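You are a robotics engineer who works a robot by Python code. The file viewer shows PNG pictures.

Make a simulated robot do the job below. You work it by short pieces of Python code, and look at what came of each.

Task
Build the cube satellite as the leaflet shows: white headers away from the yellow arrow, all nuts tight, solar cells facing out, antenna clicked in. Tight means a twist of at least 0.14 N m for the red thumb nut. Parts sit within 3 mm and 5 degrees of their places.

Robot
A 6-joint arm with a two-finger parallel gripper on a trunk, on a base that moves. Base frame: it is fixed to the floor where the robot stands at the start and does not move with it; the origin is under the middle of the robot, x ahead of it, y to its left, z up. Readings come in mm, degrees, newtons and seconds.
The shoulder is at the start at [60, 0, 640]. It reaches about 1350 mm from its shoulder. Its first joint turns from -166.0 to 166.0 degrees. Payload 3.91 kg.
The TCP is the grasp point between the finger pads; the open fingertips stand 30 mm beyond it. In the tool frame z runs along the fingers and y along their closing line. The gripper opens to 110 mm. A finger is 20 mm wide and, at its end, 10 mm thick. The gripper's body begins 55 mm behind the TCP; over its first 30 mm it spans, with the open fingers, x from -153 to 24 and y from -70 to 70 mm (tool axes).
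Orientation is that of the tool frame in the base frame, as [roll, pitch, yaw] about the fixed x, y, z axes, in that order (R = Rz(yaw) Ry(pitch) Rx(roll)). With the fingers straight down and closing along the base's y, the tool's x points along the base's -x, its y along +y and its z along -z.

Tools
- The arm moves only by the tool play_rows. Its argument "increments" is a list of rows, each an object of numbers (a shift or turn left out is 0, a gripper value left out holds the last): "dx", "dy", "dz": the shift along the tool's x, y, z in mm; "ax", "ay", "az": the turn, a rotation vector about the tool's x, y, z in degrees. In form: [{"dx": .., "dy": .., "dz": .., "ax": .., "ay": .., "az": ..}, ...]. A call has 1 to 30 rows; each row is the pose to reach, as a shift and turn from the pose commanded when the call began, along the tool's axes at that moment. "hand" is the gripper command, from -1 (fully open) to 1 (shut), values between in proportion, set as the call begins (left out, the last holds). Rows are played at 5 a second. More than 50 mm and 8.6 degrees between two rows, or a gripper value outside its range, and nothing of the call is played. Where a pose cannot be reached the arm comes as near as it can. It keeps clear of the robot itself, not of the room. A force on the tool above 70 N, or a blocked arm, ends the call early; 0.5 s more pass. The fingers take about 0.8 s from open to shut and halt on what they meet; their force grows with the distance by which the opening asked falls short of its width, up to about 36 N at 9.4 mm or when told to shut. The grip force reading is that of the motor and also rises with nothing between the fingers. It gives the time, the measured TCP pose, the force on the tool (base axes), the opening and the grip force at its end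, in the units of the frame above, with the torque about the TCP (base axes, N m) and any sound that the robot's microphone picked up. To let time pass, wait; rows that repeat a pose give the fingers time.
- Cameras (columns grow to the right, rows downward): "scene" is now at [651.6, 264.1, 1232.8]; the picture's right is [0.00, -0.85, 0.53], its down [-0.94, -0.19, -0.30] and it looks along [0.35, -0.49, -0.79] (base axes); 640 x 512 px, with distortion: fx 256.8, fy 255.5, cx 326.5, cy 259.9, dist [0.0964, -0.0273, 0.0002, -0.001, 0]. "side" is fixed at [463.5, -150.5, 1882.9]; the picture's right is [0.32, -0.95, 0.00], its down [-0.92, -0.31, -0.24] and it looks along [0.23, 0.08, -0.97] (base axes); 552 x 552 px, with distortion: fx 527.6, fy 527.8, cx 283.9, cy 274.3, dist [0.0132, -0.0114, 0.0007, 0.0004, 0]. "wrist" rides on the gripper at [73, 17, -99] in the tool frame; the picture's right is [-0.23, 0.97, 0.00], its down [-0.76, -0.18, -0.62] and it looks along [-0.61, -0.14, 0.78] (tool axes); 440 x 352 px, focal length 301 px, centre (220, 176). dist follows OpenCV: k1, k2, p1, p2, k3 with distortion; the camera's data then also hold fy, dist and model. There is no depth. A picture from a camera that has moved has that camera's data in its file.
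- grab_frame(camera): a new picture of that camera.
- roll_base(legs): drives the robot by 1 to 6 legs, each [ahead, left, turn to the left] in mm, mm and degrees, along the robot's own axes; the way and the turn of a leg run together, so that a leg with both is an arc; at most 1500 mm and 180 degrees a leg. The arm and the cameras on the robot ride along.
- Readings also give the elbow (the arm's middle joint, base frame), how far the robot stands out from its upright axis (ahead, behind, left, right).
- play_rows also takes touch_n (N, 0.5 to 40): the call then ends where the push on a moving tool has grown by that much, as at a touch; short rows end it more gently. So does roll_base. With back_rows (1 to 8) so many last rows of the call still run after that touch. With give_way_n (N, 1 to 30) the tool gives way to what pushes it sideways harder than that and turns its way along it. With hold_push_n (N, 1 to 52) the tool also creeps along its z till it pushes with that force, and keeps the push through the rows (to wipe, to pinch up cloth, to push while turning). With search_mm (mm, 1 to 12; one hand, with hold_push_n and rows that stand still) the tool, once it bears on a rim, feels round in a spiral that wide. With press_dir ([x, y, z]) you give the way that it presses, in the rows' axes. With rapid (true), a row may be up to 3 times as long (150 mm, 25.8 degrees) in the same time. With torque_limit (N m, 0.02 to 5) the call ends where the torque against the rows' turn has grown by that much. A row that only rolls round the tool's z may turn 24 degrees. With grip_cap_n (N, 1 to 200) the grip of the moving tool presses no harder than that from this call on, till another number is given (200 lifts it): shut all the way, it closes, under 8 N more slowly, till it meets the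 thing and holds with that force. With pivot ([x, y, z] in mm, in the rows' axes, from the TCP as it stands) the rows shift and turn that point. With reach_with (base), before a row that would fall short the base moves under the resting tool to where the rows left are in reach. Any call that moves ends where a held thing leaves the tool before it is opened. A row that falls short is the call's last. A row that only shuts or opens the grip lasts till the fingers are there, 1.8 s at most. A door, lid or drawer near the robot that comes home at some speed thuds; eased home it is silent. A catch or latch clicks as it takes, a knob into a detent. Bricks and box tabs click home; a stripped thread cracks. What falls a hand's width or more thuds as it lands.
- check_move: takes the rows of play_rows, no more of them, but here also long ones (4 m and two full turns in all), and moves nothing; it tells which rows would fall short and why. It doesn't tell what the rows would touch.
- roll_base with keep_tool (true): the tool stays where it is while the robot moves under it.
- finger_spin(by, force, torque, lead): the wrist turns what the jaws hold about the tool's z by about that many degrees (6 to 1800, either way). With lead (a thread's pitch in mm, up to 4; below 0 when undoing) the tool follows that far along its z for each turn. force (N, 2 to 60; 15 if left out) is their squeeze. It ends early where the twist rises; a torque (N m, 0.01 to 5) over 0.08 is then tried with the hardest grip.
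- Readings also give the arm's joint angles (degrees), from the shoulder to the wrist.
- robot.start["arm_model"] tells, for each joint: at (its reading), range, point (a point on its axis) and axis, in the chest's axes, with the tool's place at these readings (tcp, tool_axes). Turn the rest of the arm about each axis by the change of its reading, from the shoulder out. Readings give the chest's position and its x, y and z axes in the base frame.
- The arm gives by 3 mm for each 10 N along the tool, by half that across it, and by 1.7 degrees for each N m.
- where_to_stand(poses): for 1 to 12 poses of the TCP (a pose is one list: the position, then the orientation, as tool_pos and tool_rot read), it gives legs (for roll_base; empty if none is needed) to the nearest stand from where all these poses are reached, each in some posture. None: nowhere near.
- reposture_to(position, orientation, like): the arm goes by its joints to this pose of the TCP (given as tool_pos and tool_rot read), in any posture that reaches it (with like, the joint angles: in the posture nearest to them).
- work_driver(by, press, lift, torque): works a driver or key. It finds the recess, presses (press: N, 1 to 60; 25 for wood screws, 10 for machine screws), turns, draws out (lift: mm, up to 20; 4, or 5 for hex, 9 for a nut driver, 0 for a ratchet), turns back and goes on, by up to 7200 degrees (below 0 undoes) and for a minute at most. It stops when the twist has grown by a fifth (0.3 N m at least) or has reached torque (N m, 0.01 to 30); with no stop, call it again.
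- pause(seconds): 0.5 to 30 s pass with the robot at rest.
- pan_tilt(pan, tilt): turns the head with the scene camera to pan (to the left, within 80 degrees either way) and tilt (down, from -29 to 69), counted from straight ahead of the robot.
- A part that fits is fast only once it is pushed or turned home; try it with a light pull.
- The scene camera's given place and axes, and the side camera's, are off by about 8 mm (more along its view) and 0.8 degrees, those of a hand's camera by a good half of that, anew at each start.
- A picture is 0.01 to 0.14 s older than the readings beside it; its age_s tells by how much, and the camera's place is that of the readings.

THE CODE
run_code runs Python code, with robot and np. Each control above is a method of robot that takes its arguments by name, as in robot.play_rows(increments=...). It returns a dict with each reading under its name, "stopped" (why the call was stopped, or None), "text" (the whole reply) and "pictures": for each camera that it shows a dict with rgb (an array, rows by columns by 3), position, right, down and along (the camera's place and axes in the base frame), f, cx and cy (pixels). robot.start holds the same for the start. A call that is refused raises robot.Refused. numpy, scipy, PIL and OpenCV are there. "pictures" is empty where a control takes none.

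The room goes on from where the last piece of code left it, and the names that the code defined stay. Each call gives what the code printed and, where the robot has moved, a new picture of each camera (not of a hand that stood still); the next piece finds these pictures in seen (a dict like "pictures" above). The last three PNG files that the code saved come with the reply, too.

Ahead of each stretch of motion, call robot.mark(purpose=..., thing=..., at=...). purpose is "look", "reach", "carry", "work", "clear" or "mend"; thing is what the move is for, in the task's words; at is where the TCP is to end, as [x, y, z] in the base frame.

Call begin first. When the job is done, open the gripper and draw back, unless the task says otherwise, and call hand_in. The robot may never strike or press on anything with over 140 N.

Request:
begin()

```text
The code runs in /workdir/runs/start0.
t: 0.0
tool_pos: [508.1, 309.3, 1175.1]
tool_rot: [180.0, -0.1, 180.0]
contact_force: [-0.5, -0.2, 1.3]
moment: [0.02, -0.01, -0.01]
width: 109.9
grasp_force: 0.0
joint angles: [-34.7, -3.3, 0.0, 82.6, 0.0, 100.7, 34.7]
elbow: [68.8, 5.2, 1237.2]
robot x, y, heading: [0.4, -1.5, -0.1]
stands out: [662.0, 305.0, 379.0, 305.0]
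chest position: [61.7, -0.3, 639.0]
chest axes: [[1.0, 0.0, -0.0024], [0.0, 1.0, -0.001], [0.0024, 0.001, 1.0]]
head pan, tilt: [-31.9, -20.7]
at 0 s; pictures: scene, wrist, side
```

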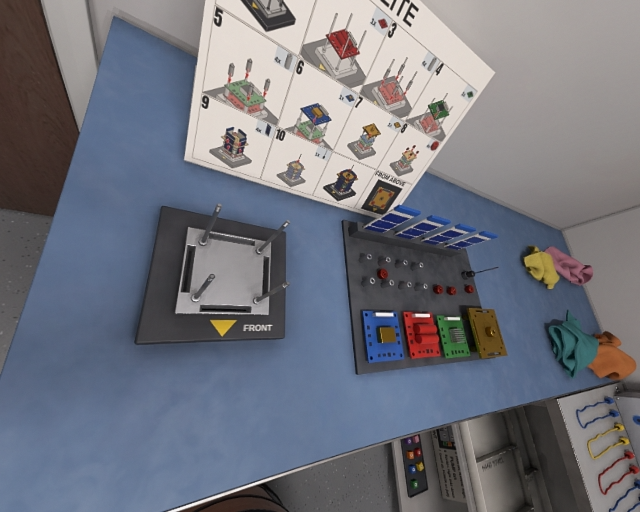

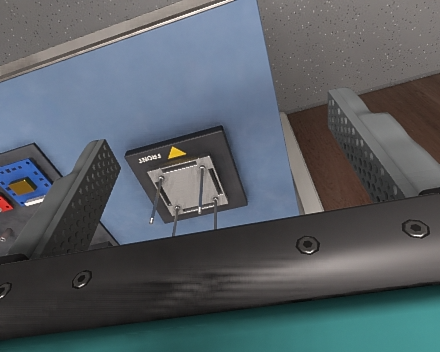

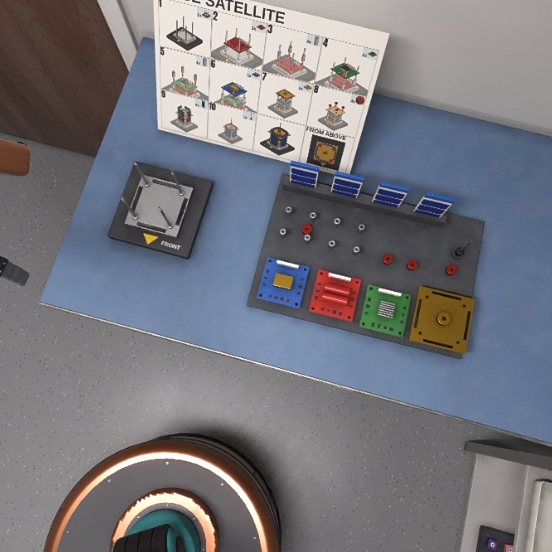

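```python
import cv2, json
from PIL import Image
print(robot.start.keys())
for k,v in robot.start.items():
    if k not in('pictures',): print(k, v)
P=robot.start['pictures']
for c,p in P.items():
    print(c,{k:(v if k!='rgb' else v.shape) for k,v in p.items()})
def crop(img,x0,y0,x1,y1,s,name):
    im=Image.fromarray(img[y0:y1,x0:x1]).resize((int((x1-x0)*s),int((y1-y0)*s)),Image.LANCZOS); im.save(name)
crop(P['scene']['rgb'],170,0,500,230,4,'a.png')
crop(P['side']['rgb'],140,0,400,190,5,'b.png')
crop(P['side']['rgb'],230,150,500,370,5,'c.png')
```

```text
dict_keys(['stopped', 'text', 't', 'tool_pos', 'tool_rot', 'contact_force', 'moment', 'width', 'grasp_force', 'joint angles', 'elbow', 'robot x, y, heading', 'stands out', 'chest position', 'chest axes', 'head pan, tilt', 'pictures', 'arm_model'])
stopped None
text t: 0.0
tool_pos: [508.1, 309.3, 1175.1]
tool_rot: [180.0, -0.1, 180.0]
contact_force: [-0.5, -0.2, 1.3]
moment: [0.02, -0.01, -0.01]
width: 109.9
grasp_force: 0.0
joint angles: [-34.7, -3.3, 0.0, 82.6, 0.0, 100.7, 34.7]
elbow: [68.8, 5.2, 1237.2]
robot x, y, heading: [0.4, -1.5, -0.1]
stands out: [662.0, 305.0, 379.0, 305.0]
chest position: [61.7, -0.3, 639.0]
chest axes: [[1.0, 0.0, -0.0024], [0.0, 1.0, -0.001], [0.0024, 0.001, 1.0]]
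head pan, tilt: [-31.9, -20.7]
t 0.0
tool_pos [508.1, 309.3, 1175.1]
tool_rot [180.0, -0.1, 180.0]
contact_force [-0.5, -0.2, 1.3]
moment [0.02, -0.01, -0.01]
width 109.9
grasp_force 0.0
joint angles [-34.7, -3.3, 0.0, 82.6, 0.0, 100.7, 34.7]
elbow [68.8, 5.2, 1237.2]
robot x, y, heading [0.4, -1.5, -0.1]
stands out [662.0, 305.0, 379.0, 305.0]
chest position [61.7, -0.3, 639.0]
chest axes [[1.0, 0.0, -0.0024], [0.0, 1.0, -0.001], [0.0024, 0.001, 1.0]]
head pan, tilt [-31.9, -20.7]
arm_model {'at': [-34.71, -3.33, 0.0, 82.56, -0.04, 100.69, 34.71], 'range': [[-164.0, 164.0], [-84.0, 118.0], [0.0, 0.0], [2.0, 147.0], [-164.0, 164.0], [-115.0, 115.0], [-172.0, 172.0]], 'point': [[-1.2, -0.5, -149.3], [-1.5, -0.6, 0.7], [-10.4, -6.7, 178.2], [6.7, 5.5, 595.2], [140.9, 98.4, 673.7], [441.2, 306.5, 744.2], [441.5, 306.6, 674.2]], 'axis': [[0.0024, 0.001, -1.0], [-0.5694, 0.8221, -0.0005], [0.0, 0.0, 0.0], [-0.5694, 0.8221, -0.0005], [0.8072, 0.5592, 0.1893], [-0.5692, 0.8222, -0.0013], [0.0039, 0.0011, -1.0]], 'slides': [False, False, False, False, False, False, False], 'tcp': [442.0, 306.7, 539.2], 'tool_axes': [[-1.0, 0.0002, -0.0039], [0.0002, 1.0, 0.0011], [0.0039, 0.0011, -1.0]]}
scene {'position': array([ 651.6,  264.1, 1232.8]), 'right': array([ 3.000e-04, -8.485e-01,  5.293e-01]), 'down': array([-0.9355, -0.1872, -0.2997]), 'along': array([ 0.3534, -0.495 , -0.7938]), 'f': 256.8, 'cx': 326.5, 'cy': 259.9, 'fy': 255.5, 'dist': array([ 0.0964, -0.0273,  0.0002, -0.001 ,  0.    ]), 'model': 'radial', 'age_s': 0.1, 'rgb': (512, 640, 3)}
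wrist {'position': array([ 434.8,  325.3, 1276.1]), 'right': array([ 0.2276,  0.9737, -0.0027]), 'down': array([ 0.762 , -0.1764,  0.623 ]), 'along': array([ 0.6062, -0.1439, -0.7822]), 'f': 300.7, 'cx': 220.0, 'cy': 176.0, 'age_s': 0.113, 'rgb': (352, 440, 3)}
side {'position': array([ 463.5, -150.5, 1882.9]), 'right': array([ 0.3235, -0.9462,  0.    ]), 'down': array([-0.9179, -0.3138, -0.2429]), 'along': array([ 0.2299,  0.0786, -0.97  ]), 'f': 527.6, 'cx': 283.9, 'cy': 274.3, 'fy': 527.8, 'dist': array([ 0.0132, -0.0114,  0.0007,  0.0004,  0.    ]), 'model': 'radial', 'age_s': 0.119, 'rgb': (552, 552, 3)}
at 0 s; pictures: a.png, b.png, c.png
```

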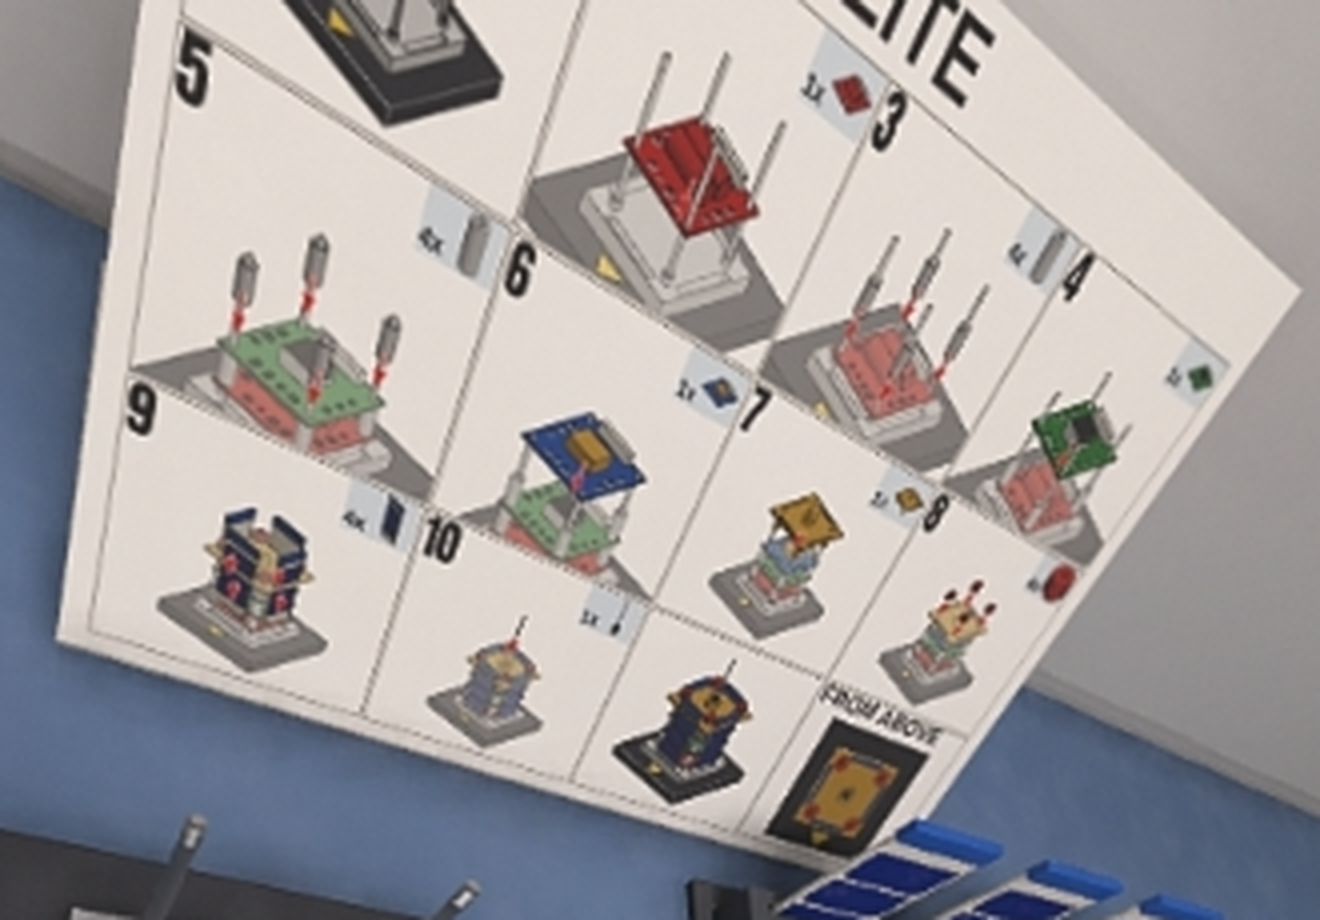

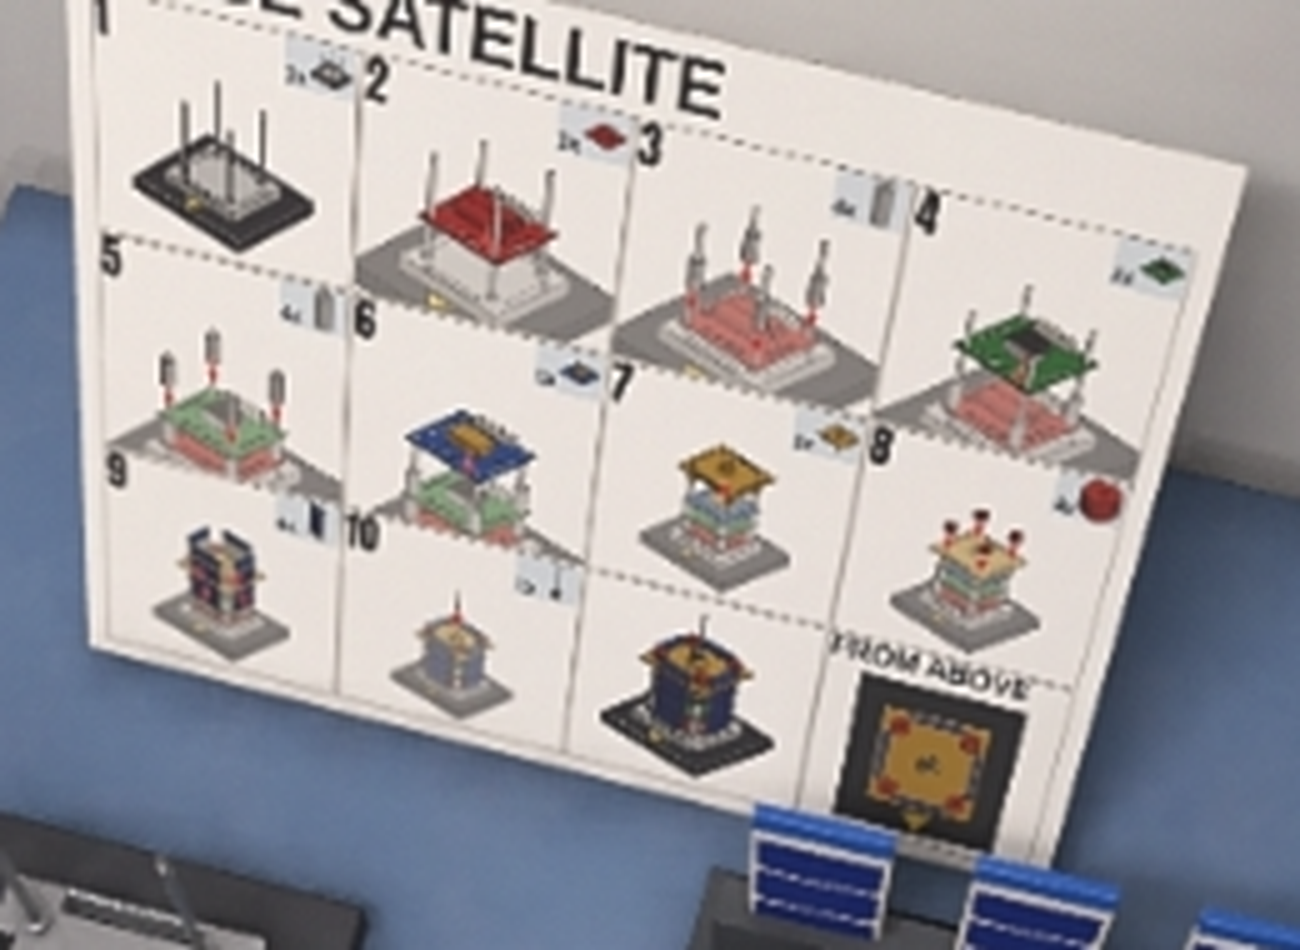

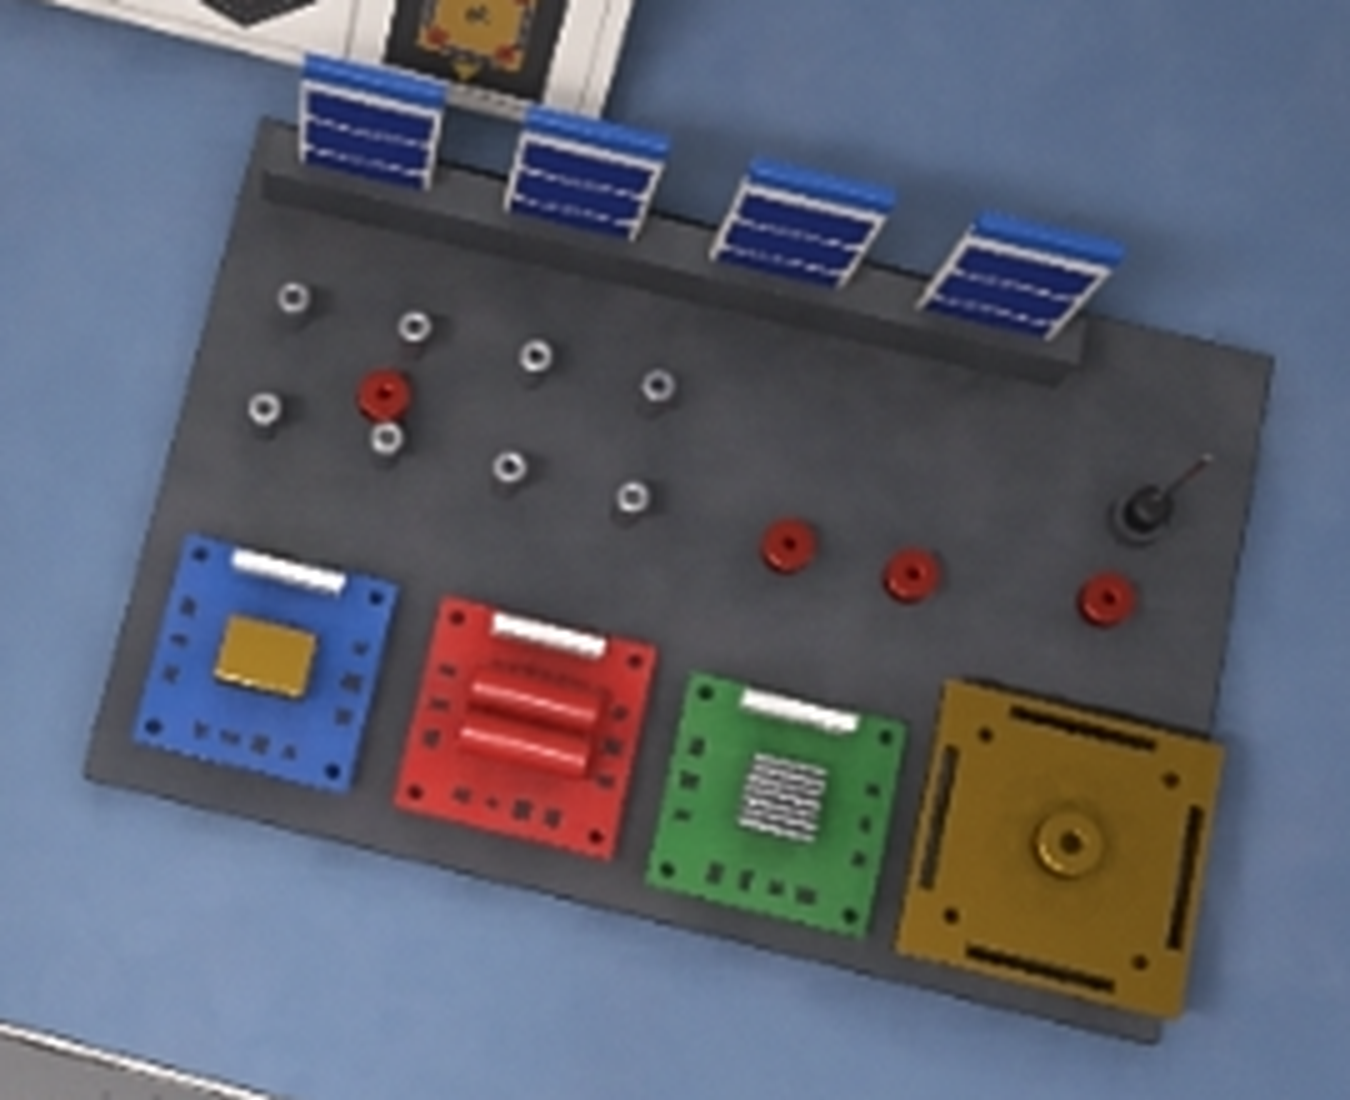

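```python
def crop(img,x0,y0,x1,y1,s,name=None,grid=0):
    im=cv2.resize(img[y0:y1,x0:x1],None,fx=s,fy=s,interpolation=cv2.INTER_CUBIC)
    im=np.ascontiguousarray(im)
    if grid:
        for x in range((x0//grid+1)*grid,x1,grid):
            X=int((x-x0+0.5)*s); cv2.line(im,(X,0),(X,8),(255,255,0),1); cv2.putText(im,str(x),(X-12,20),0,0.4,(255,255,0),1)
        for y in range((y0//grid+1)*grid,y1,grid):
            Y=int((y-y0+0.5)*s); cv2.line(im,(0,Y),(8,Y),(255,255,0),1); cv2.putText(im,str(y),(10,Y+4),0,0.4,(255,255,0),1)
    if name: Image.fromarray(im).save(name)
    return im
crop(P['scene']['rgb'],125,190,305,355,7,'a.png',10)
crop(P['scene']['rgb'],335,195,520,385,7,'b.png',10)
crop(P['side']['rgb'],100,150,225,265,10,'c.png',10)
g=robot.grab_frame(camera='side')
print(g.keys(), np.abs(g['pictures']['side']['rgb'].astype(int)-P['side']['rgb']).mean())
```

```text
dict_keys(['stopped', 'text', 'taken', 'pictures']) 0.8151659752853042
at 0 s; pictures: a.png, b.png, c.png
```

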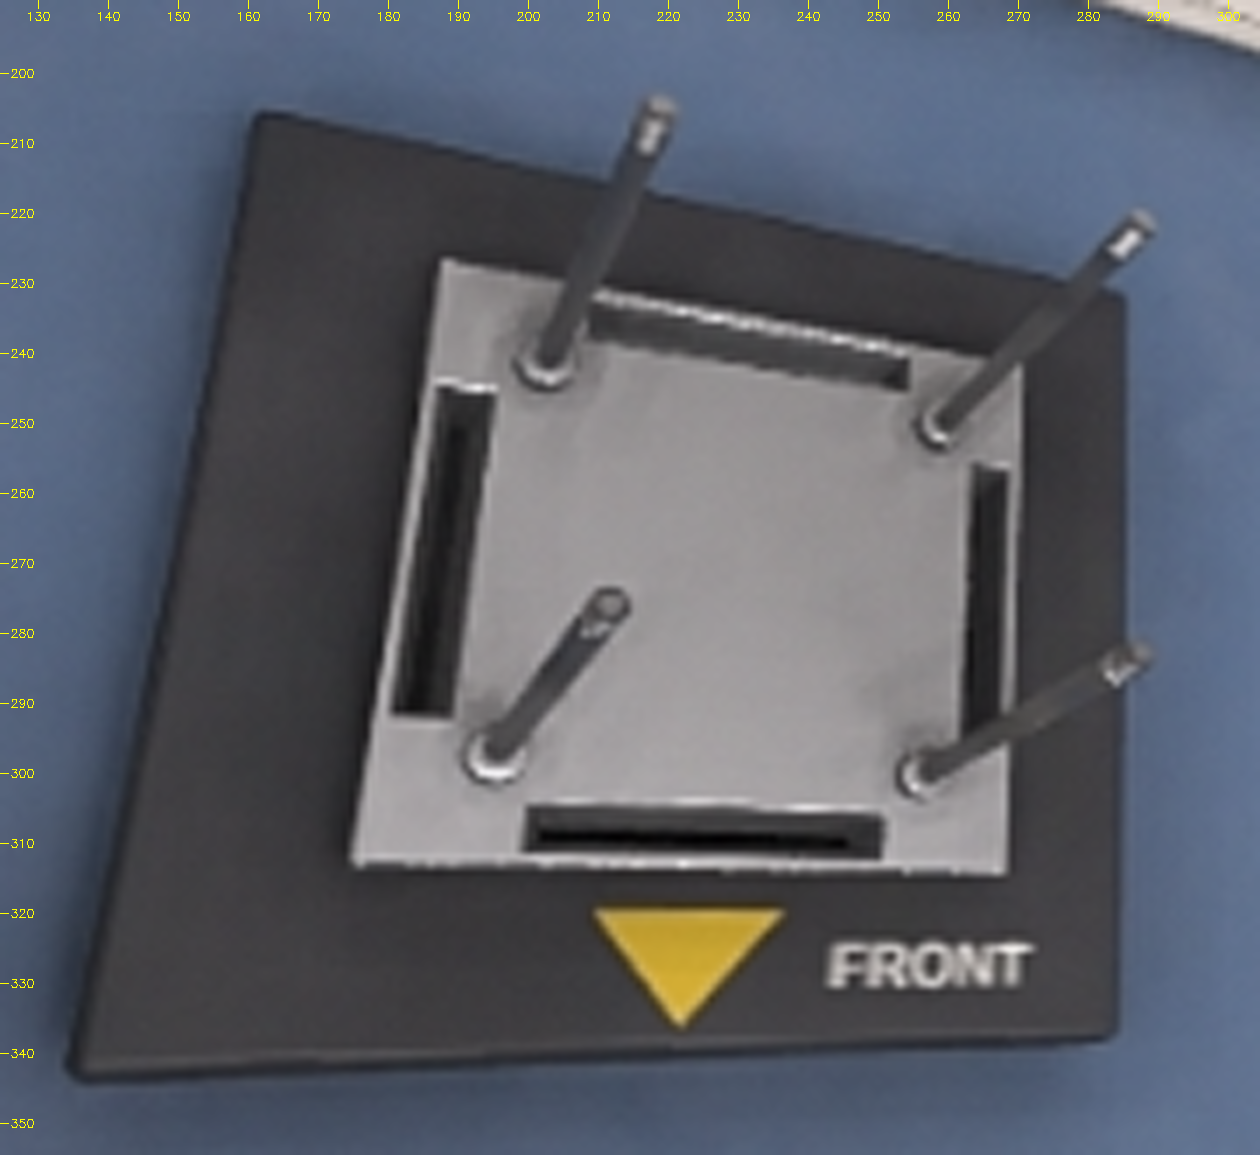

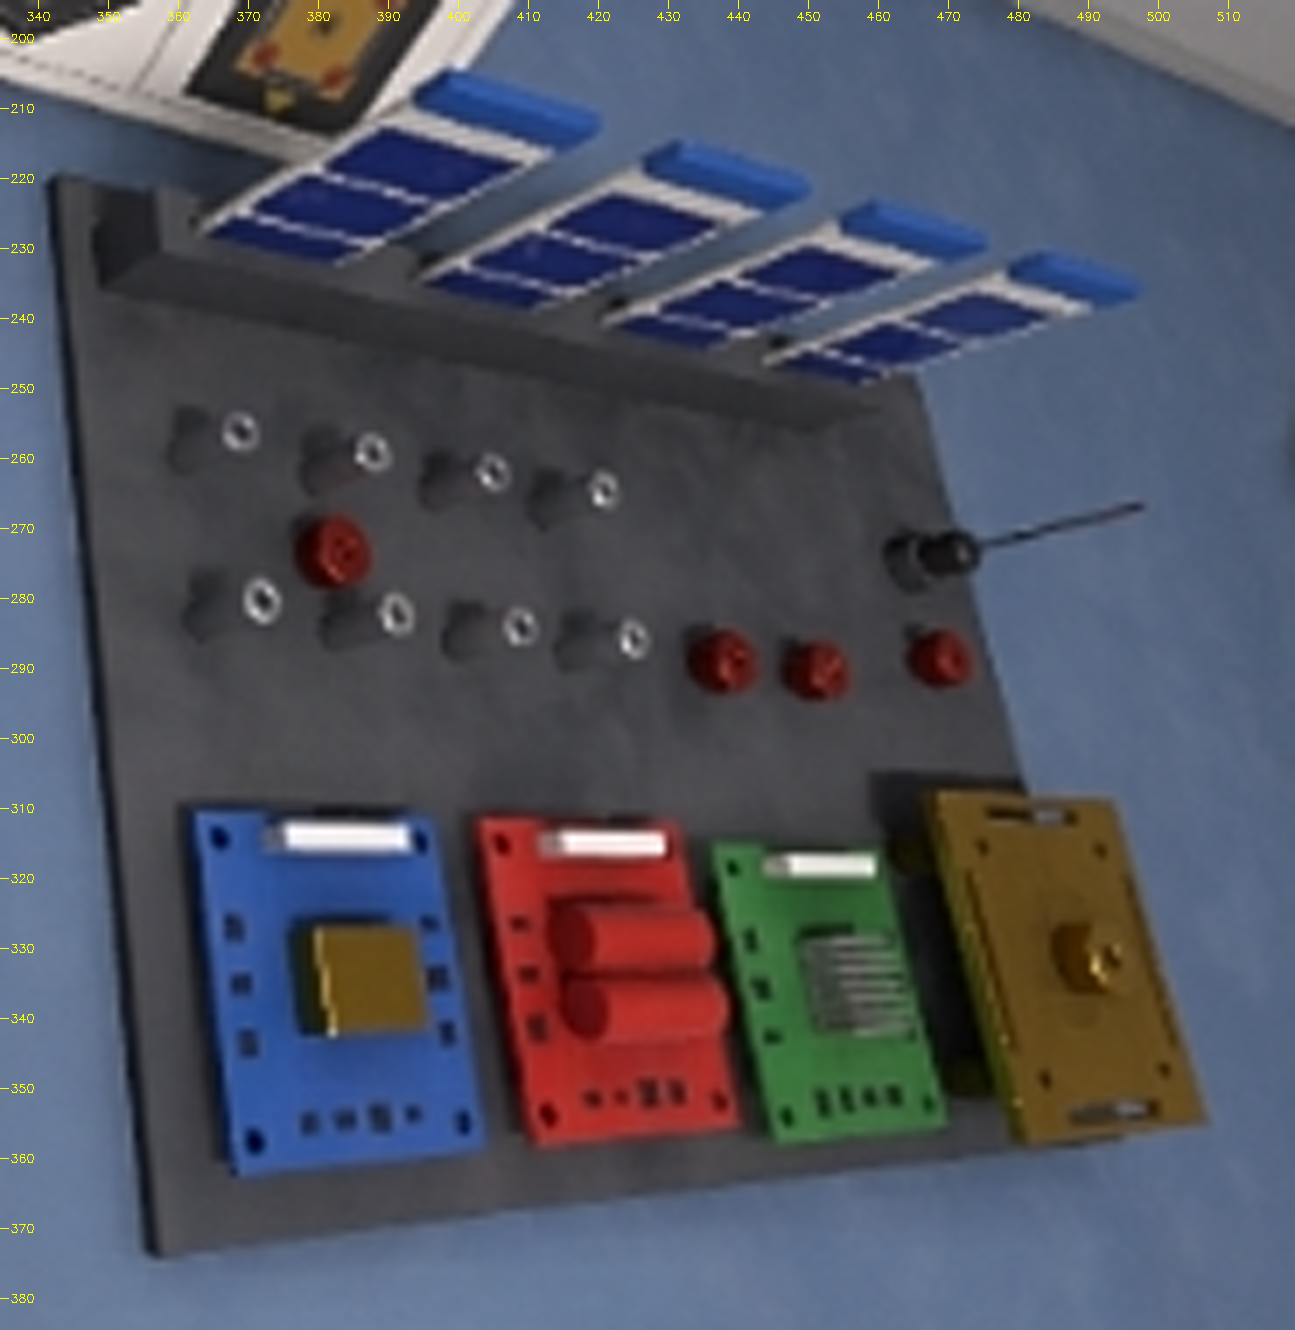

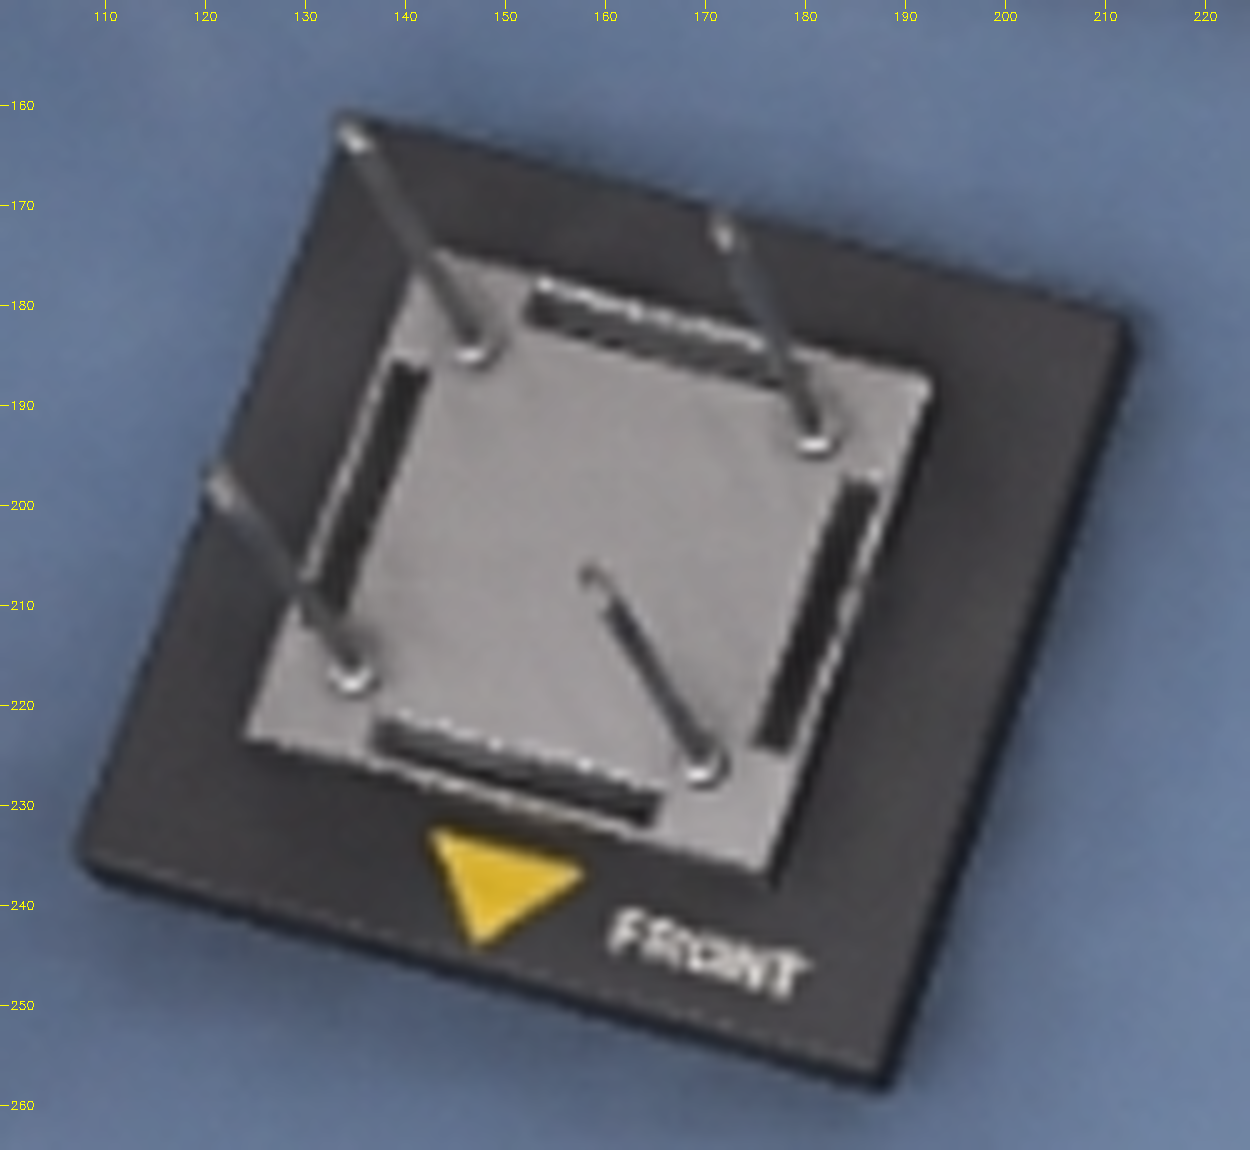

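```python
from scipy.spatial.transform import Rotation as Rot
from scipy.optimize import least_squares
np.set_printoptions(precision=2,suppress=True,linewidth=160)
def camR(p):
    R=np.stack([p['right'],p['down'],p['along']],1)
    U,_,Vt=np.linalg.svd(R); return U@Vt
def Kd(p):
    K=np.array([[p['f'],0,p['cx']],[0,p.get('fy',p['f']),p['cy']],[0,0,1.]])
    return K,np.array(p.get('dist',np.zeros(5)),float)
def ray(p,uv):
    K,d=Kd(p)
    n=cv2.undistortPointsIter(np.array(uv,float).reshape(-1,1,2),K,d,None,None,(3,50,1e-10)).reshape(-1,2)
    v=np.c_[n,np.ones(len(n))]@camR(p).T
    v/=np.linalg.norm(v,axis=1)[:,None]
    return v[0] if np.ndim(uv)==1 else v
def proj(p,X):
    X=np.array(X,float); one=X.ndim==1
    c=(X.reshape(-1,3)-p['position'])@camR(p)
    K,d=Kd(p); x=c[:,0]/c[:,2]; y=c[:,1]/c[:,2]; r2=x*x+y*y
    k=1+d[0]*r2+d[1]*r2**2+d[4]*r2**3
    xd=x*k+2*d[2]*x*y+d[3]*(r2+2*x*x); yd=y*k+d[2]*(r2+2*y*y)+2*d[3]*x*y
    o=np.c_[K[0,0]*xd+K[0,2],K[1,1]*yd+K[1,2]]
    return o[0] if one else o
def tri(obs):
    A=np.zeros((3,3));b=np.zeros(3)
    for p,uv in obs:
        v=ray(p,uv);M=np.eye(3)-np.outer(v,v);A+=M;b+=M@p['position']
    X=np.linalg.solve(A,b)
    return X,[float(np.linalg.norm(np.cross(X-p['position'],ray(p,uv))).round(1)) for p,uv in obs]
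def onz(p,uv,z):
    v=ray(p,uv); 
    if v.ndim==1: return p['position']+v*(z-p['position'][2])/v[2]
    return p['position']+v*((z-p['position'][2])/v[:,2])[:,None]
def U(x0,y0,s): return lambda X,Y:(x0+X/s-0.5,y0+Y/s-0.5)
a=U(125,190,7);b=U(335,195,7);c=U(100,150,10);d=U(230,150,5)
pts0={'rodFL':(a(610,604),c(217,478)),'rodFR':(a(1140,657),c(590,573)),'rodBL':(a(660,106),c(347,127)),'rodBR':(a(1141,222),c(720,222)),
'plFL':(a(353,864),c(246,738)),'plFR':(a(1006,874),c(768,872)),'plBR':(a(1022,363),c(932,380)),'arrow':(a(681,1027),c(479,947)),
'arrL':(a(593,908),c(431,829)),'arrR':(a(786,910),c(585,873)),
'blBL':(b(219,836),d(200,553)),'blBR':(b(421,841),d(376,597)),'blFL':(b(254,1140),d(153,726)),'blFR':(b(464,1122),d(333,771)),
'rdBL':(b(501,843),d(457,617)),'rdFL':(b(548,1114),d(415,792)),'rdFR':(b(720,1102),d(596,836)),
'grBL':(b(733,866),d(705,692)),'grFL':(b(786,1115),d(667,870)),'grFR':(b(929,1103),d(850,915)),
'tpBL':(b(982,848),d(986,735)),'tpBR':(b(1101,850),d(1171,779)),'tpFL':(b(1046,1078),d(951,915)),'tpFR':(b(1164,1069),d(1140,962)),
's0':(b(241,431),d(293,297)),'s1':(b(373,452),d(414,326)),'s2':(b(492,471),d(536,355)),'s3':(b(604,490),d(658,385)),
's4':(b(262,601),d(264,408)),'s5':(b(397,614),d(386,437)),'s6':(b(521,626),d(509,466)),'s7':(b(634,638),d(632,497)),
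'n0':(b(343,549),d(383,393)),'n1':(b(733,658),d(789,543)),'n2':(b(828,667),d(912,573)),'n3':(b(952,656),d(1108,597)),
'anttip':(b(1143,506),d(1208,458)),'trayFL':(b(158,1253),d(85,775)),'trayBL':(b(55,178),d(262,118)),
}
for k,(u1,u2) in pts0.items():
    X,e=tri([(P['scene'],u1),(P['side'],u2)]); print(k,X,e)
```

```text
rodFL [ 711.13  236.16 1014.66] [2.2, 2.2]
rodFR [ 716.5   169.25 1009.34] [1.4, 1.4]
rodBL [ 777.76  239.72 1016.07] [0.0, 0.0]
rodBR [ 785.05  172.59 1008.87] [0.1, 0.1]
plFL [692.5  251.83 918.23] [4.1, 4.1]
plFR [700.85 150.11 907.85] [2.6, 2.6]
plBR [803.35 156.37 911.71] [0.6, 0.6]
arrow [672.17 200.23 897.71] [4.1, 4.1]
arrL [690.29 217.01 902.28] [3.8, 3.8]
arrR [692.15 186.19 899.57] [3.7, 3.7]
blBL [720.18 -33.54 883.98] [1.9, 1.9]
blBR [ 725.56 -104.55  882.89] [1.5, 1.5]
blFL [649.85 -39.46 882.57] [2.7, 2.7]
blFR [ 655.34 -110.85  881.24] [2.2, 2.2]
rdBL [ 728.31 -137.03  881.37] [1.3, 1.3]
rdFL [ 657.92 -143.32  880.2 ] [2.1, 2.1]
rdFR [ 663.37 -214.27  880.11] [1.3, 1.3]
grBL [ 730.84 -237.52  880.49] [1.0, 1.0]
grFL [ 660.25 -244.    878.98] [1.8, 1.8]
grFR [ 665.89 -314.94  878.59] [1.3, 1.3]
tpBL [ 744.46 -342.05  896.57] [0.4, 0.4]
tpBR [ 750.5  -412.74  896.38] [0.2, 0.2]
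tpFL [ 674.25 -347.61  896.99] [1.1, 1.1]
tpFR [ 679.93 -419.02  895.68] [0.6, 0.6]
s0 [825.63 -35.5  900.02] [0.1, 0.1]
s1 [830.09 -84.59 898.56] [0.1, 0.1]
s2 [ 834.74 -133.9   896.73] [0.1, 0.1]
s3 [ 838.46 -183.17  896.18] [0.0, 0.0]
s4 [779.11 -39.49 899.2 ] [0.8, 0.8]
s5 [783.55 -88.48 897.89] [0.7, 0.7]
s6 [ 787.89 -137.69  897.08] [0.5, 0.5]
s7 [ 791.71 -186.91  896.17] [0.6, 0.6]
n0 [803.69 -80.95 887.66] [0.5, 0.5]
n1 [ 797.73 -251.34  883.02] [0.3, 0.3]
n2 [ 801.55 -300.32  883.12] [0.4, 0.4]
n3 [ 816.74 -375.54  882.16] [0.1, 0.1]
anttip [ 855.68 -382.08  949.31] [1.0, 1.0]
trayFL [625.55 -19.63 869.51] [3.0, 3.0]
trayBL [903.61   4.41 874.81] [1.5, 1.5]
at 0 s; pictures: none, as the robot has not moved
```

```python
def pose(r): return np.array(r['tool_pos'],float), Rot.from_euler('xyz',r['tool_rot'],degrees=True).as_matrix()
LOG=[]
def snap(r,name,pics=None):
    if pics is None:
        pics={c:robot.grab_frame(camera=c)['pictures'][c] for c in('scene','wrist','side')}
    e=dict(name=name,r={k:v for k,v in r.items() if k!='pictures'},pics=pics); LOG.append(e); return e
e0=snap(robot.start,'start',P)
robot.mark(purpose='look',thing='cube satellite parts',at=[508,309,1175])
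r=robot.pan_tilt(pan=18,tilt=44)
print(r['text'])
e1=snap(r,'head')
for e in (e0,e1):
    p,R=pose(e['r'])
    for c in('scene','wrist'):
        q=e['pics'][c]; print(c,R.T@(q['position']-p),(R.T@camR(q)).T.round(4).tolist())
```

```text
t: 1.6
tool_pos: [508.3, 309.5, 1174.8]
tool_rot: [-179.9, -0.2, 180.0]
contact_force: [-0.3, 0.8, -0.6]
moment: [0.02, -0.01, 0.01]
width: 109.9
grasp_force: 0.0
joint angles: [-34.7, -3.3, 0.0, 82.5, -0.1, 100.7, 34.7]
elbow: [68.8, 5.2, 1237.2]
robot x, y, heading: [0.4, -1.5, -0.1]
stands out: [618.0, 305.0, 379.0, 305.0]
chest position: [61.7, -0.3, 639.0]
chest axes: [[1.0, 0.0, -0.0024], [0.0, 1.0, -0.001], [0.0024, 0.001, 1.0]]
head pan, tilt: [7.4, 30.4]
cut short: leg 1
scene [-143.4   -45.2   -57.95] [[0.0006, -0.8485, -0.5292], [0.935, -0.1872, 0.3013], [-0.3548, -0.495, 0.7932]]
wrist [  73.48   16.   -100.87] [[-0.2276, 0.9737, 0.0023], [-0.761, -0.1764, -0.6244], [-0.6076, -0.1439, 0.7811]]
scene [-55.19  12.54 -31.61] [[0.0, -0.9916, 0.1293], [0.8632, -0.0652, -0.5007], [0.5049, 0.1116, 0.8559]]
wrist [  73.55   15.92 -100.77] [[-0.2277, 0.9737, 0.0014], [-0.7605, -0.1769, -0.6248], [-0.6082, -0.1433, 0.7808]]
at 2 s; pictures: scene, wrist, side
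```

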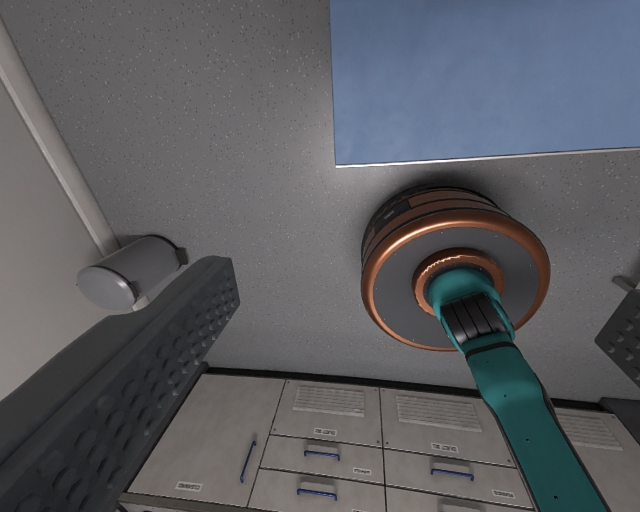

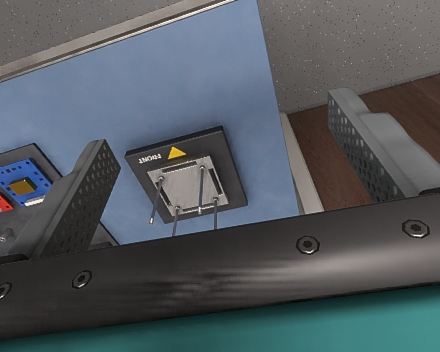

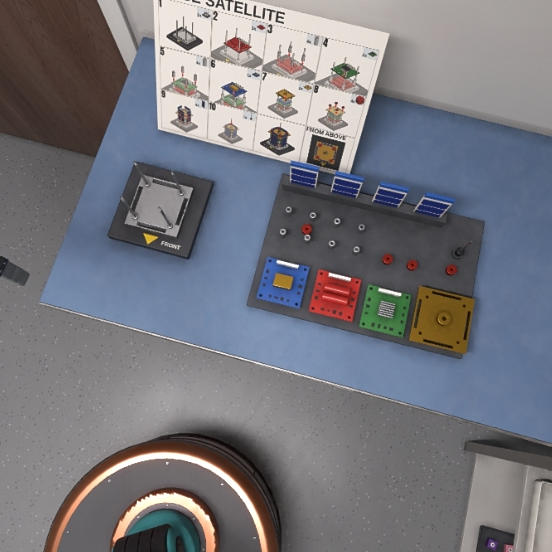

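```python
robot.mark(purpose='mend',thing='head camera clear of the rods',at=[508,309,1175])
r=robot.pan_tilt(pan=0,tilt=-28)
print(r['text'])
e2=snap(r,'head2')
p,R=pose(r)
for c in('scene','wrist'):
    q=e2['pics'][c]; print(c,R.T@(q['position']-p),(R.T@camR(q)).T.round(4).tolist())
crop(e2['pics']['wrist']['rgb'],110,115,260,245,8,'a.png',10)
crop(P['scene']['rgb'],350,195,510,260,8,'b.png',10)
crop(P['side']['rgb'],275,150,475,275,7,'c.png',10)
```

```text
t: 3.3
tool_pos: [508.3, 309.5, 1174.8]
tool_rot: [-179.9, -0.2, 180.0]
contact_force: [0.2, -0.9, 0.9]
moment: [0.03, -0.02, -0.02]
width: 109.9
grasp_force: 0.0
joint angles: [-34.7, -3.3, 0.0, 82.5, -0.1, 100.7, 34.7]
elbow: [68.8, 5.2, 1237.2]
robot x, y, heading: [0.4, -1.5, -0.1]
stands out: [670.0, 305.0, 379.0, 305.0]
chest position: [61.7, -0.3, 639.0]
chest axes: [[1.0, 0.0, -0.0024], [0.0, 1.0, -0.001], [0.0024, 0.001, 1.0]]
head pan, tilt: [-0.1, -27.9]
scene [-153.62   -0.49  -53.14] [[0.0002, -1.0, -0.0017], [0.8827, -0.0006, 0.4699], [-0.4699, -0.0017, 0.8827]]
wrist [  73.55   15.92 -100.77] [[-0.2277, 0.9737, 0.0014], [-0.7605, -0.1769, -0.6248], [-0.6082, -0.1433, 0.7808]]
at 3 s; pictures: scene, wrist, side, a.png, b.png, c.png
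```

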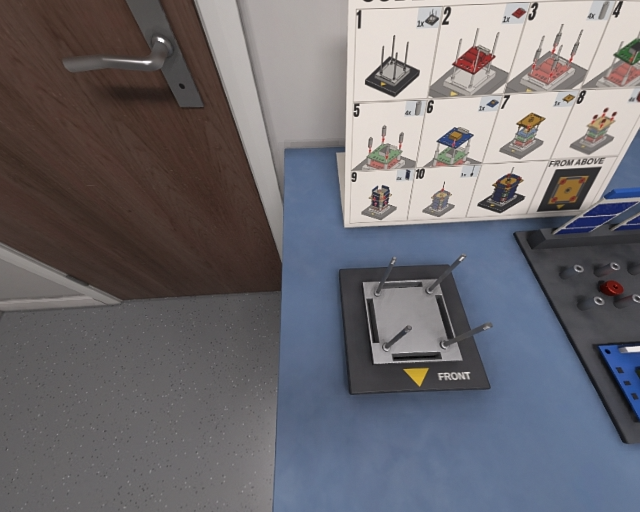

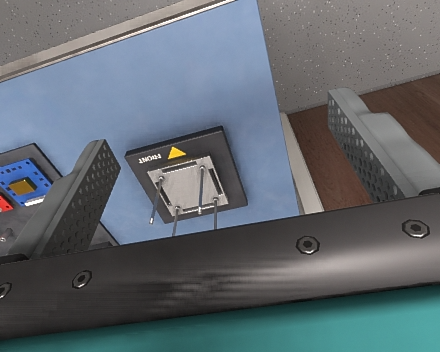

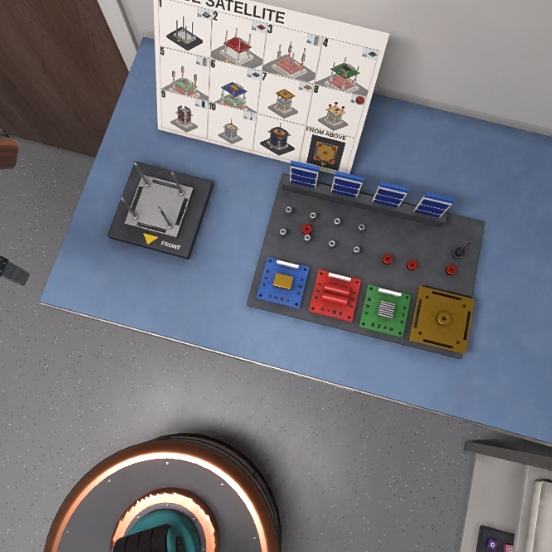

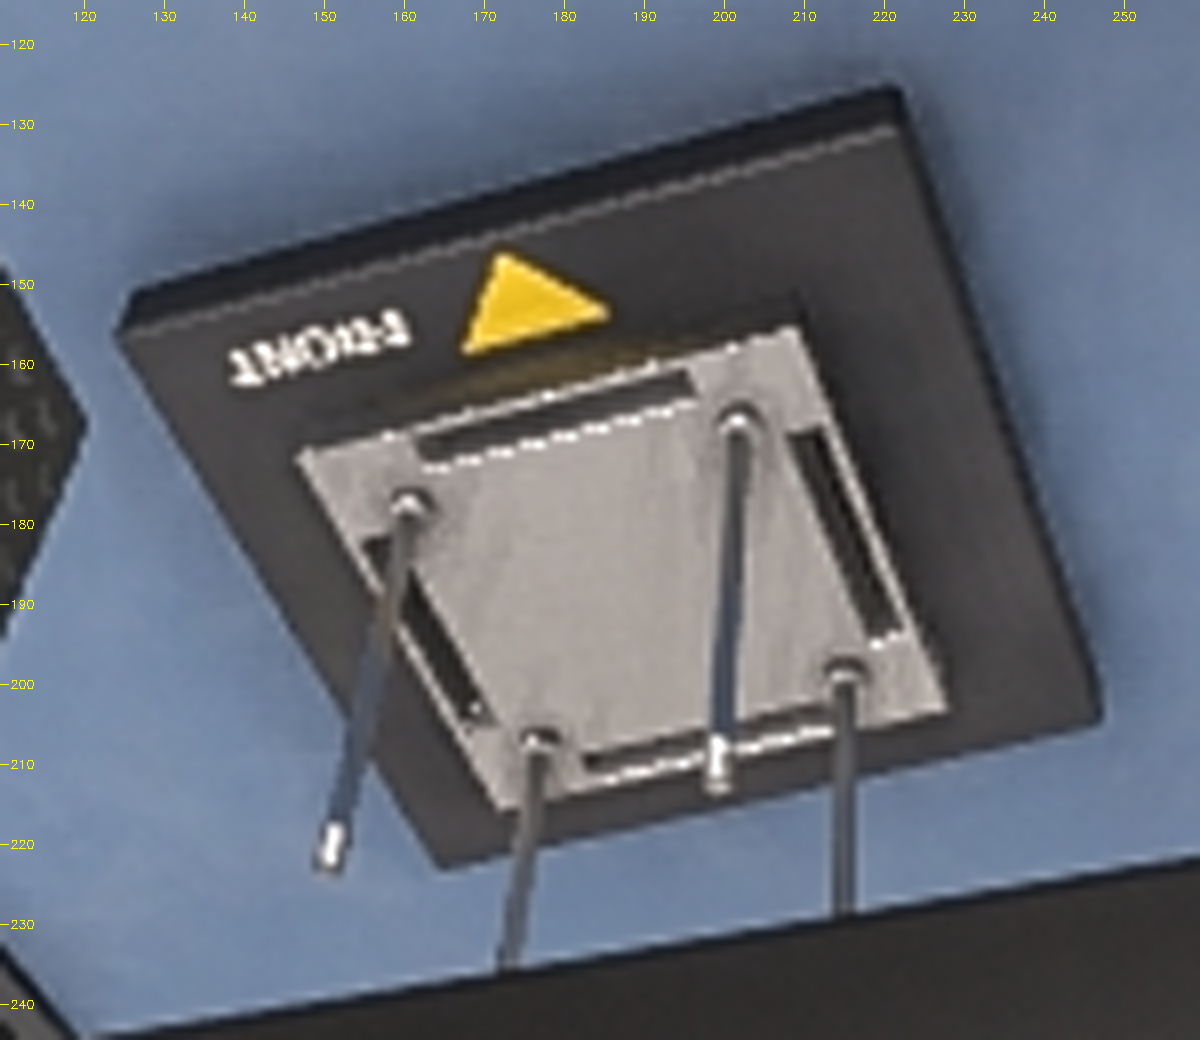

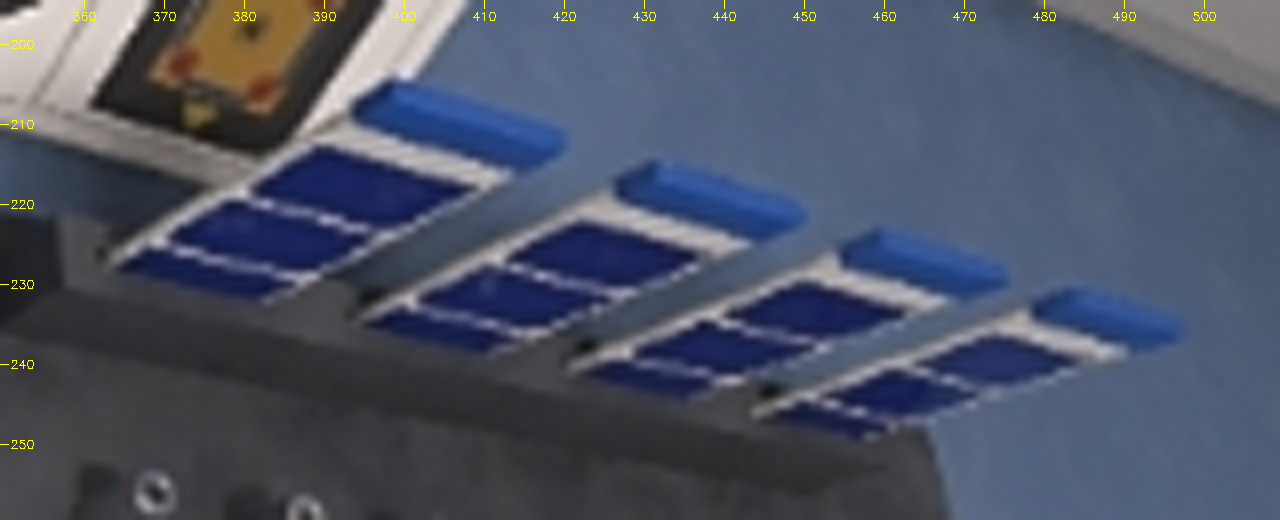

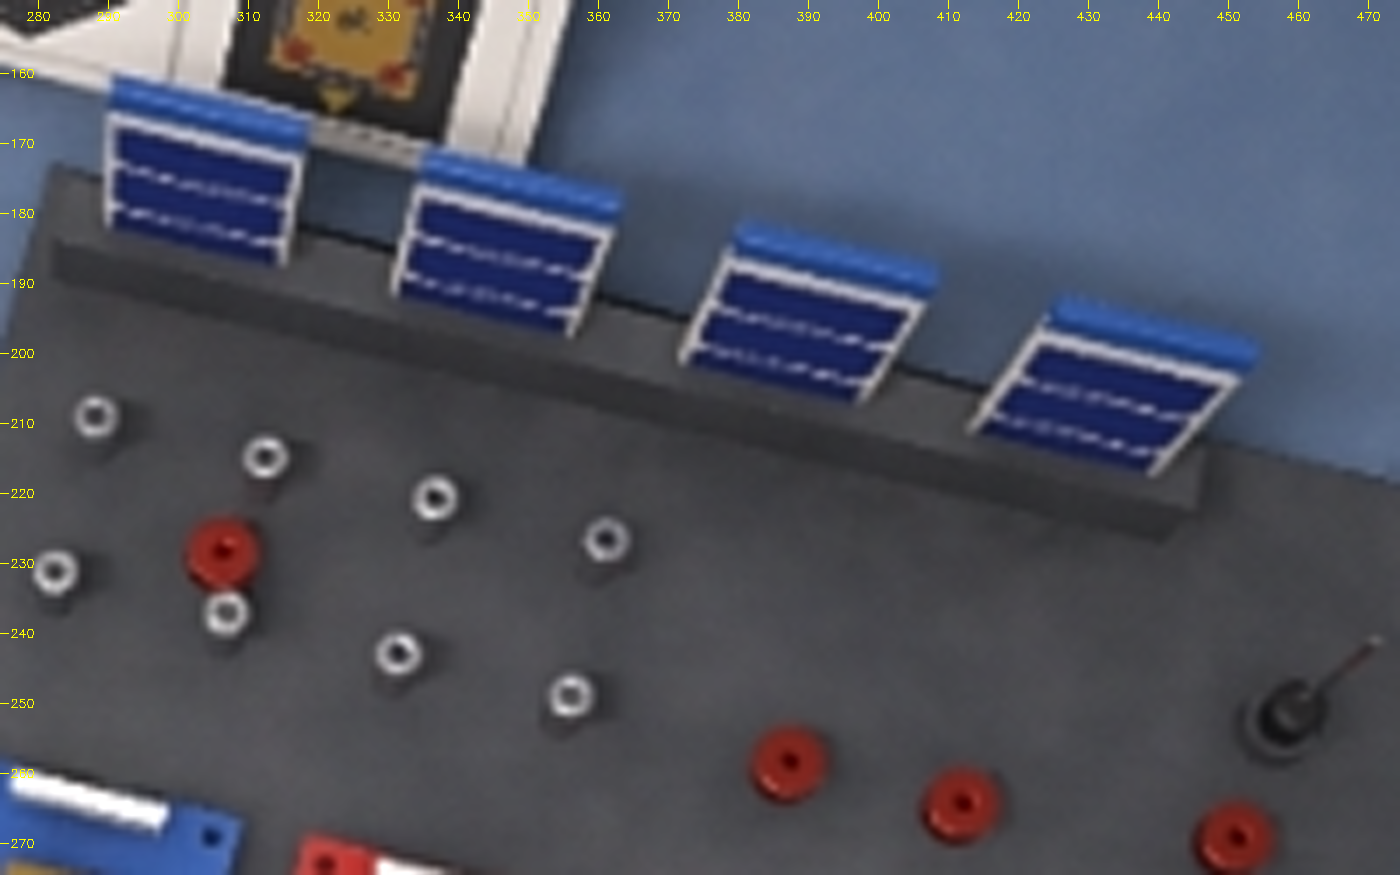

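```python
cur=r
def Rdown(yaw,pitch=0,roll=0):
    # fingers down; yaw = heading of tool -x (head side) from base +x
    return Rot.from_euler('z',yaw,degrees=True).as_matrix()@Rot.from_euler('xyz',[roll,pitch,0],degrees=True).as_matrix()@np.diag([-1.,1,-1])
def hand_of(w): return float(np.clip(1-w/55.,-1,1))
def rows_from(poses,base=None):
    p0,R0=pose(cur) if base is None else base
    out=[]
    for p,R in poses:
        d=R0.T@(np.array(p,float)-p0); a=Rot.from_matrix(R0.T@R).as_rotvec(degrees=True)
        out.append(dict(dx=float(d[0]),dy=float(d[1]),dz=float(d[2]),ax=float(a[0]),ay=float(a[1]),az=float(a[2])))
    return out
def path(wps,R1=None,step=42,astep=7.5,blend=25,nmin=2,rot_span=(0,1),base=None):
    # smooth path through waypoints with rounded corners, eased at both ends
    p0,R0=pose(cur) if base is None else base
    if R1 is None: R1=R0
    W=[p0]+[np.array(w,float) for w in wps]
    pts=[W[0]]
    for i in range(1,len(W)-1):
        a,b,c=W[i-1],W[i],W[i+1]
        la,lb=np.linalg.norm(b-a),np.linalg.norm(c-b)
        ra=min(blend,la*(0.5 if i>1 else 0.9)); rb=min(blend,lb*(0.5 if i<len(W)-2 else 0.9))
        s=b+(a-b)/max(la,1e-6)*ra; e=b+(c-b)/max(lb,1e-6)*rb
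        for t in np.linspace(0,1,12): pts.append((1-t)**2*s+2*t*(1-t)*b+t*t*e)
    pts.append(W[-1]); pts=np.array(pts)
    L=np.r_[0,np.cumsum(np.linalg.norm(np.diff(pts,axis=0),axis=1)+1e-9)]
    rv=Rot.from_matrix(R0.T@R1).as_rotvec(); ang=np.degrees(np.linalg.norm(rv))
    for n in range(nmin,200):
        v=np.minimum(1,np.minimum((np.arange(n)+1)/2.5,(n-np.arange(n))/3.)); s=np.cumsum(v)/v.sum()
        sr=np.clip((s-rot_span[0])/(rot_span[1]-rot_span[0]),0,1)
        if np.diff(np.r_[0,s]).max()*L[-1]<=step and np.diff(np.r_[0,sr]).max()*ang<=astep: break
    return [(np.array([np.interp(t*L[-1],L,pts[:,k]) for k in range(3)]),R0@Rot.from_rotvec(rv*u).as_matrix()) for t,u in zip(s,sr)]
def brief(r):
    print('t',r['t'],'pos',r['tool_pos'],'rot',r['tool_rot'],'F',r['contact_force'],'M',r['moment'],'w',r['width'],'g',r['grasp_force'],'j6',r['joint angles'][-1],'stop:',r['stopped'])
    ex=[l for l in r['text'].split('\n') if l.split(':')[0] not in('t','tool_pos','tool_rot','contact_force','moment','width','grasp_force','joint angles','elbow','robot x, y, heading','stands out','chest position','chest axes','head pan, tilt')]
    if ex: print('   ',ex)
def play(poses,w=None,**kw):
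    global cur
    if w is not None: kw['hand']=hand_of(w)
    r=robot.play_rows(increments=rows_from(poses),**kw); cur=r; brief(r); return r
def go(wps,R1=None,w=None,name=None,pk={},**kw):
    ps=path(wps,R1,**pk)
    while ps:
        r=play(ps[:30],w,**kw); ps=ps[30:]
        if r['stopped']: break
    if name: return snap(r,name)
robot.mark(purpose='reach',thing='red board',at=[692,-178,917])
eA=go([[585,140,1110]],Rdown(2),w=76,name='A')
```

```text
t 5.6 pos [584.7, 138.2, 1109.5] rot [-180.0, 0.2, -178.0] F [-0.2, 0.3, 0.0] M [-0.01, 0.0, 0.02] w 76.1 g 0.1 j6 13.1 stop: None
    ["joints allow a turn about the tool's z of: [160.0, -180.0]"]
at 6 s; pictures: scene, wrist, side
```

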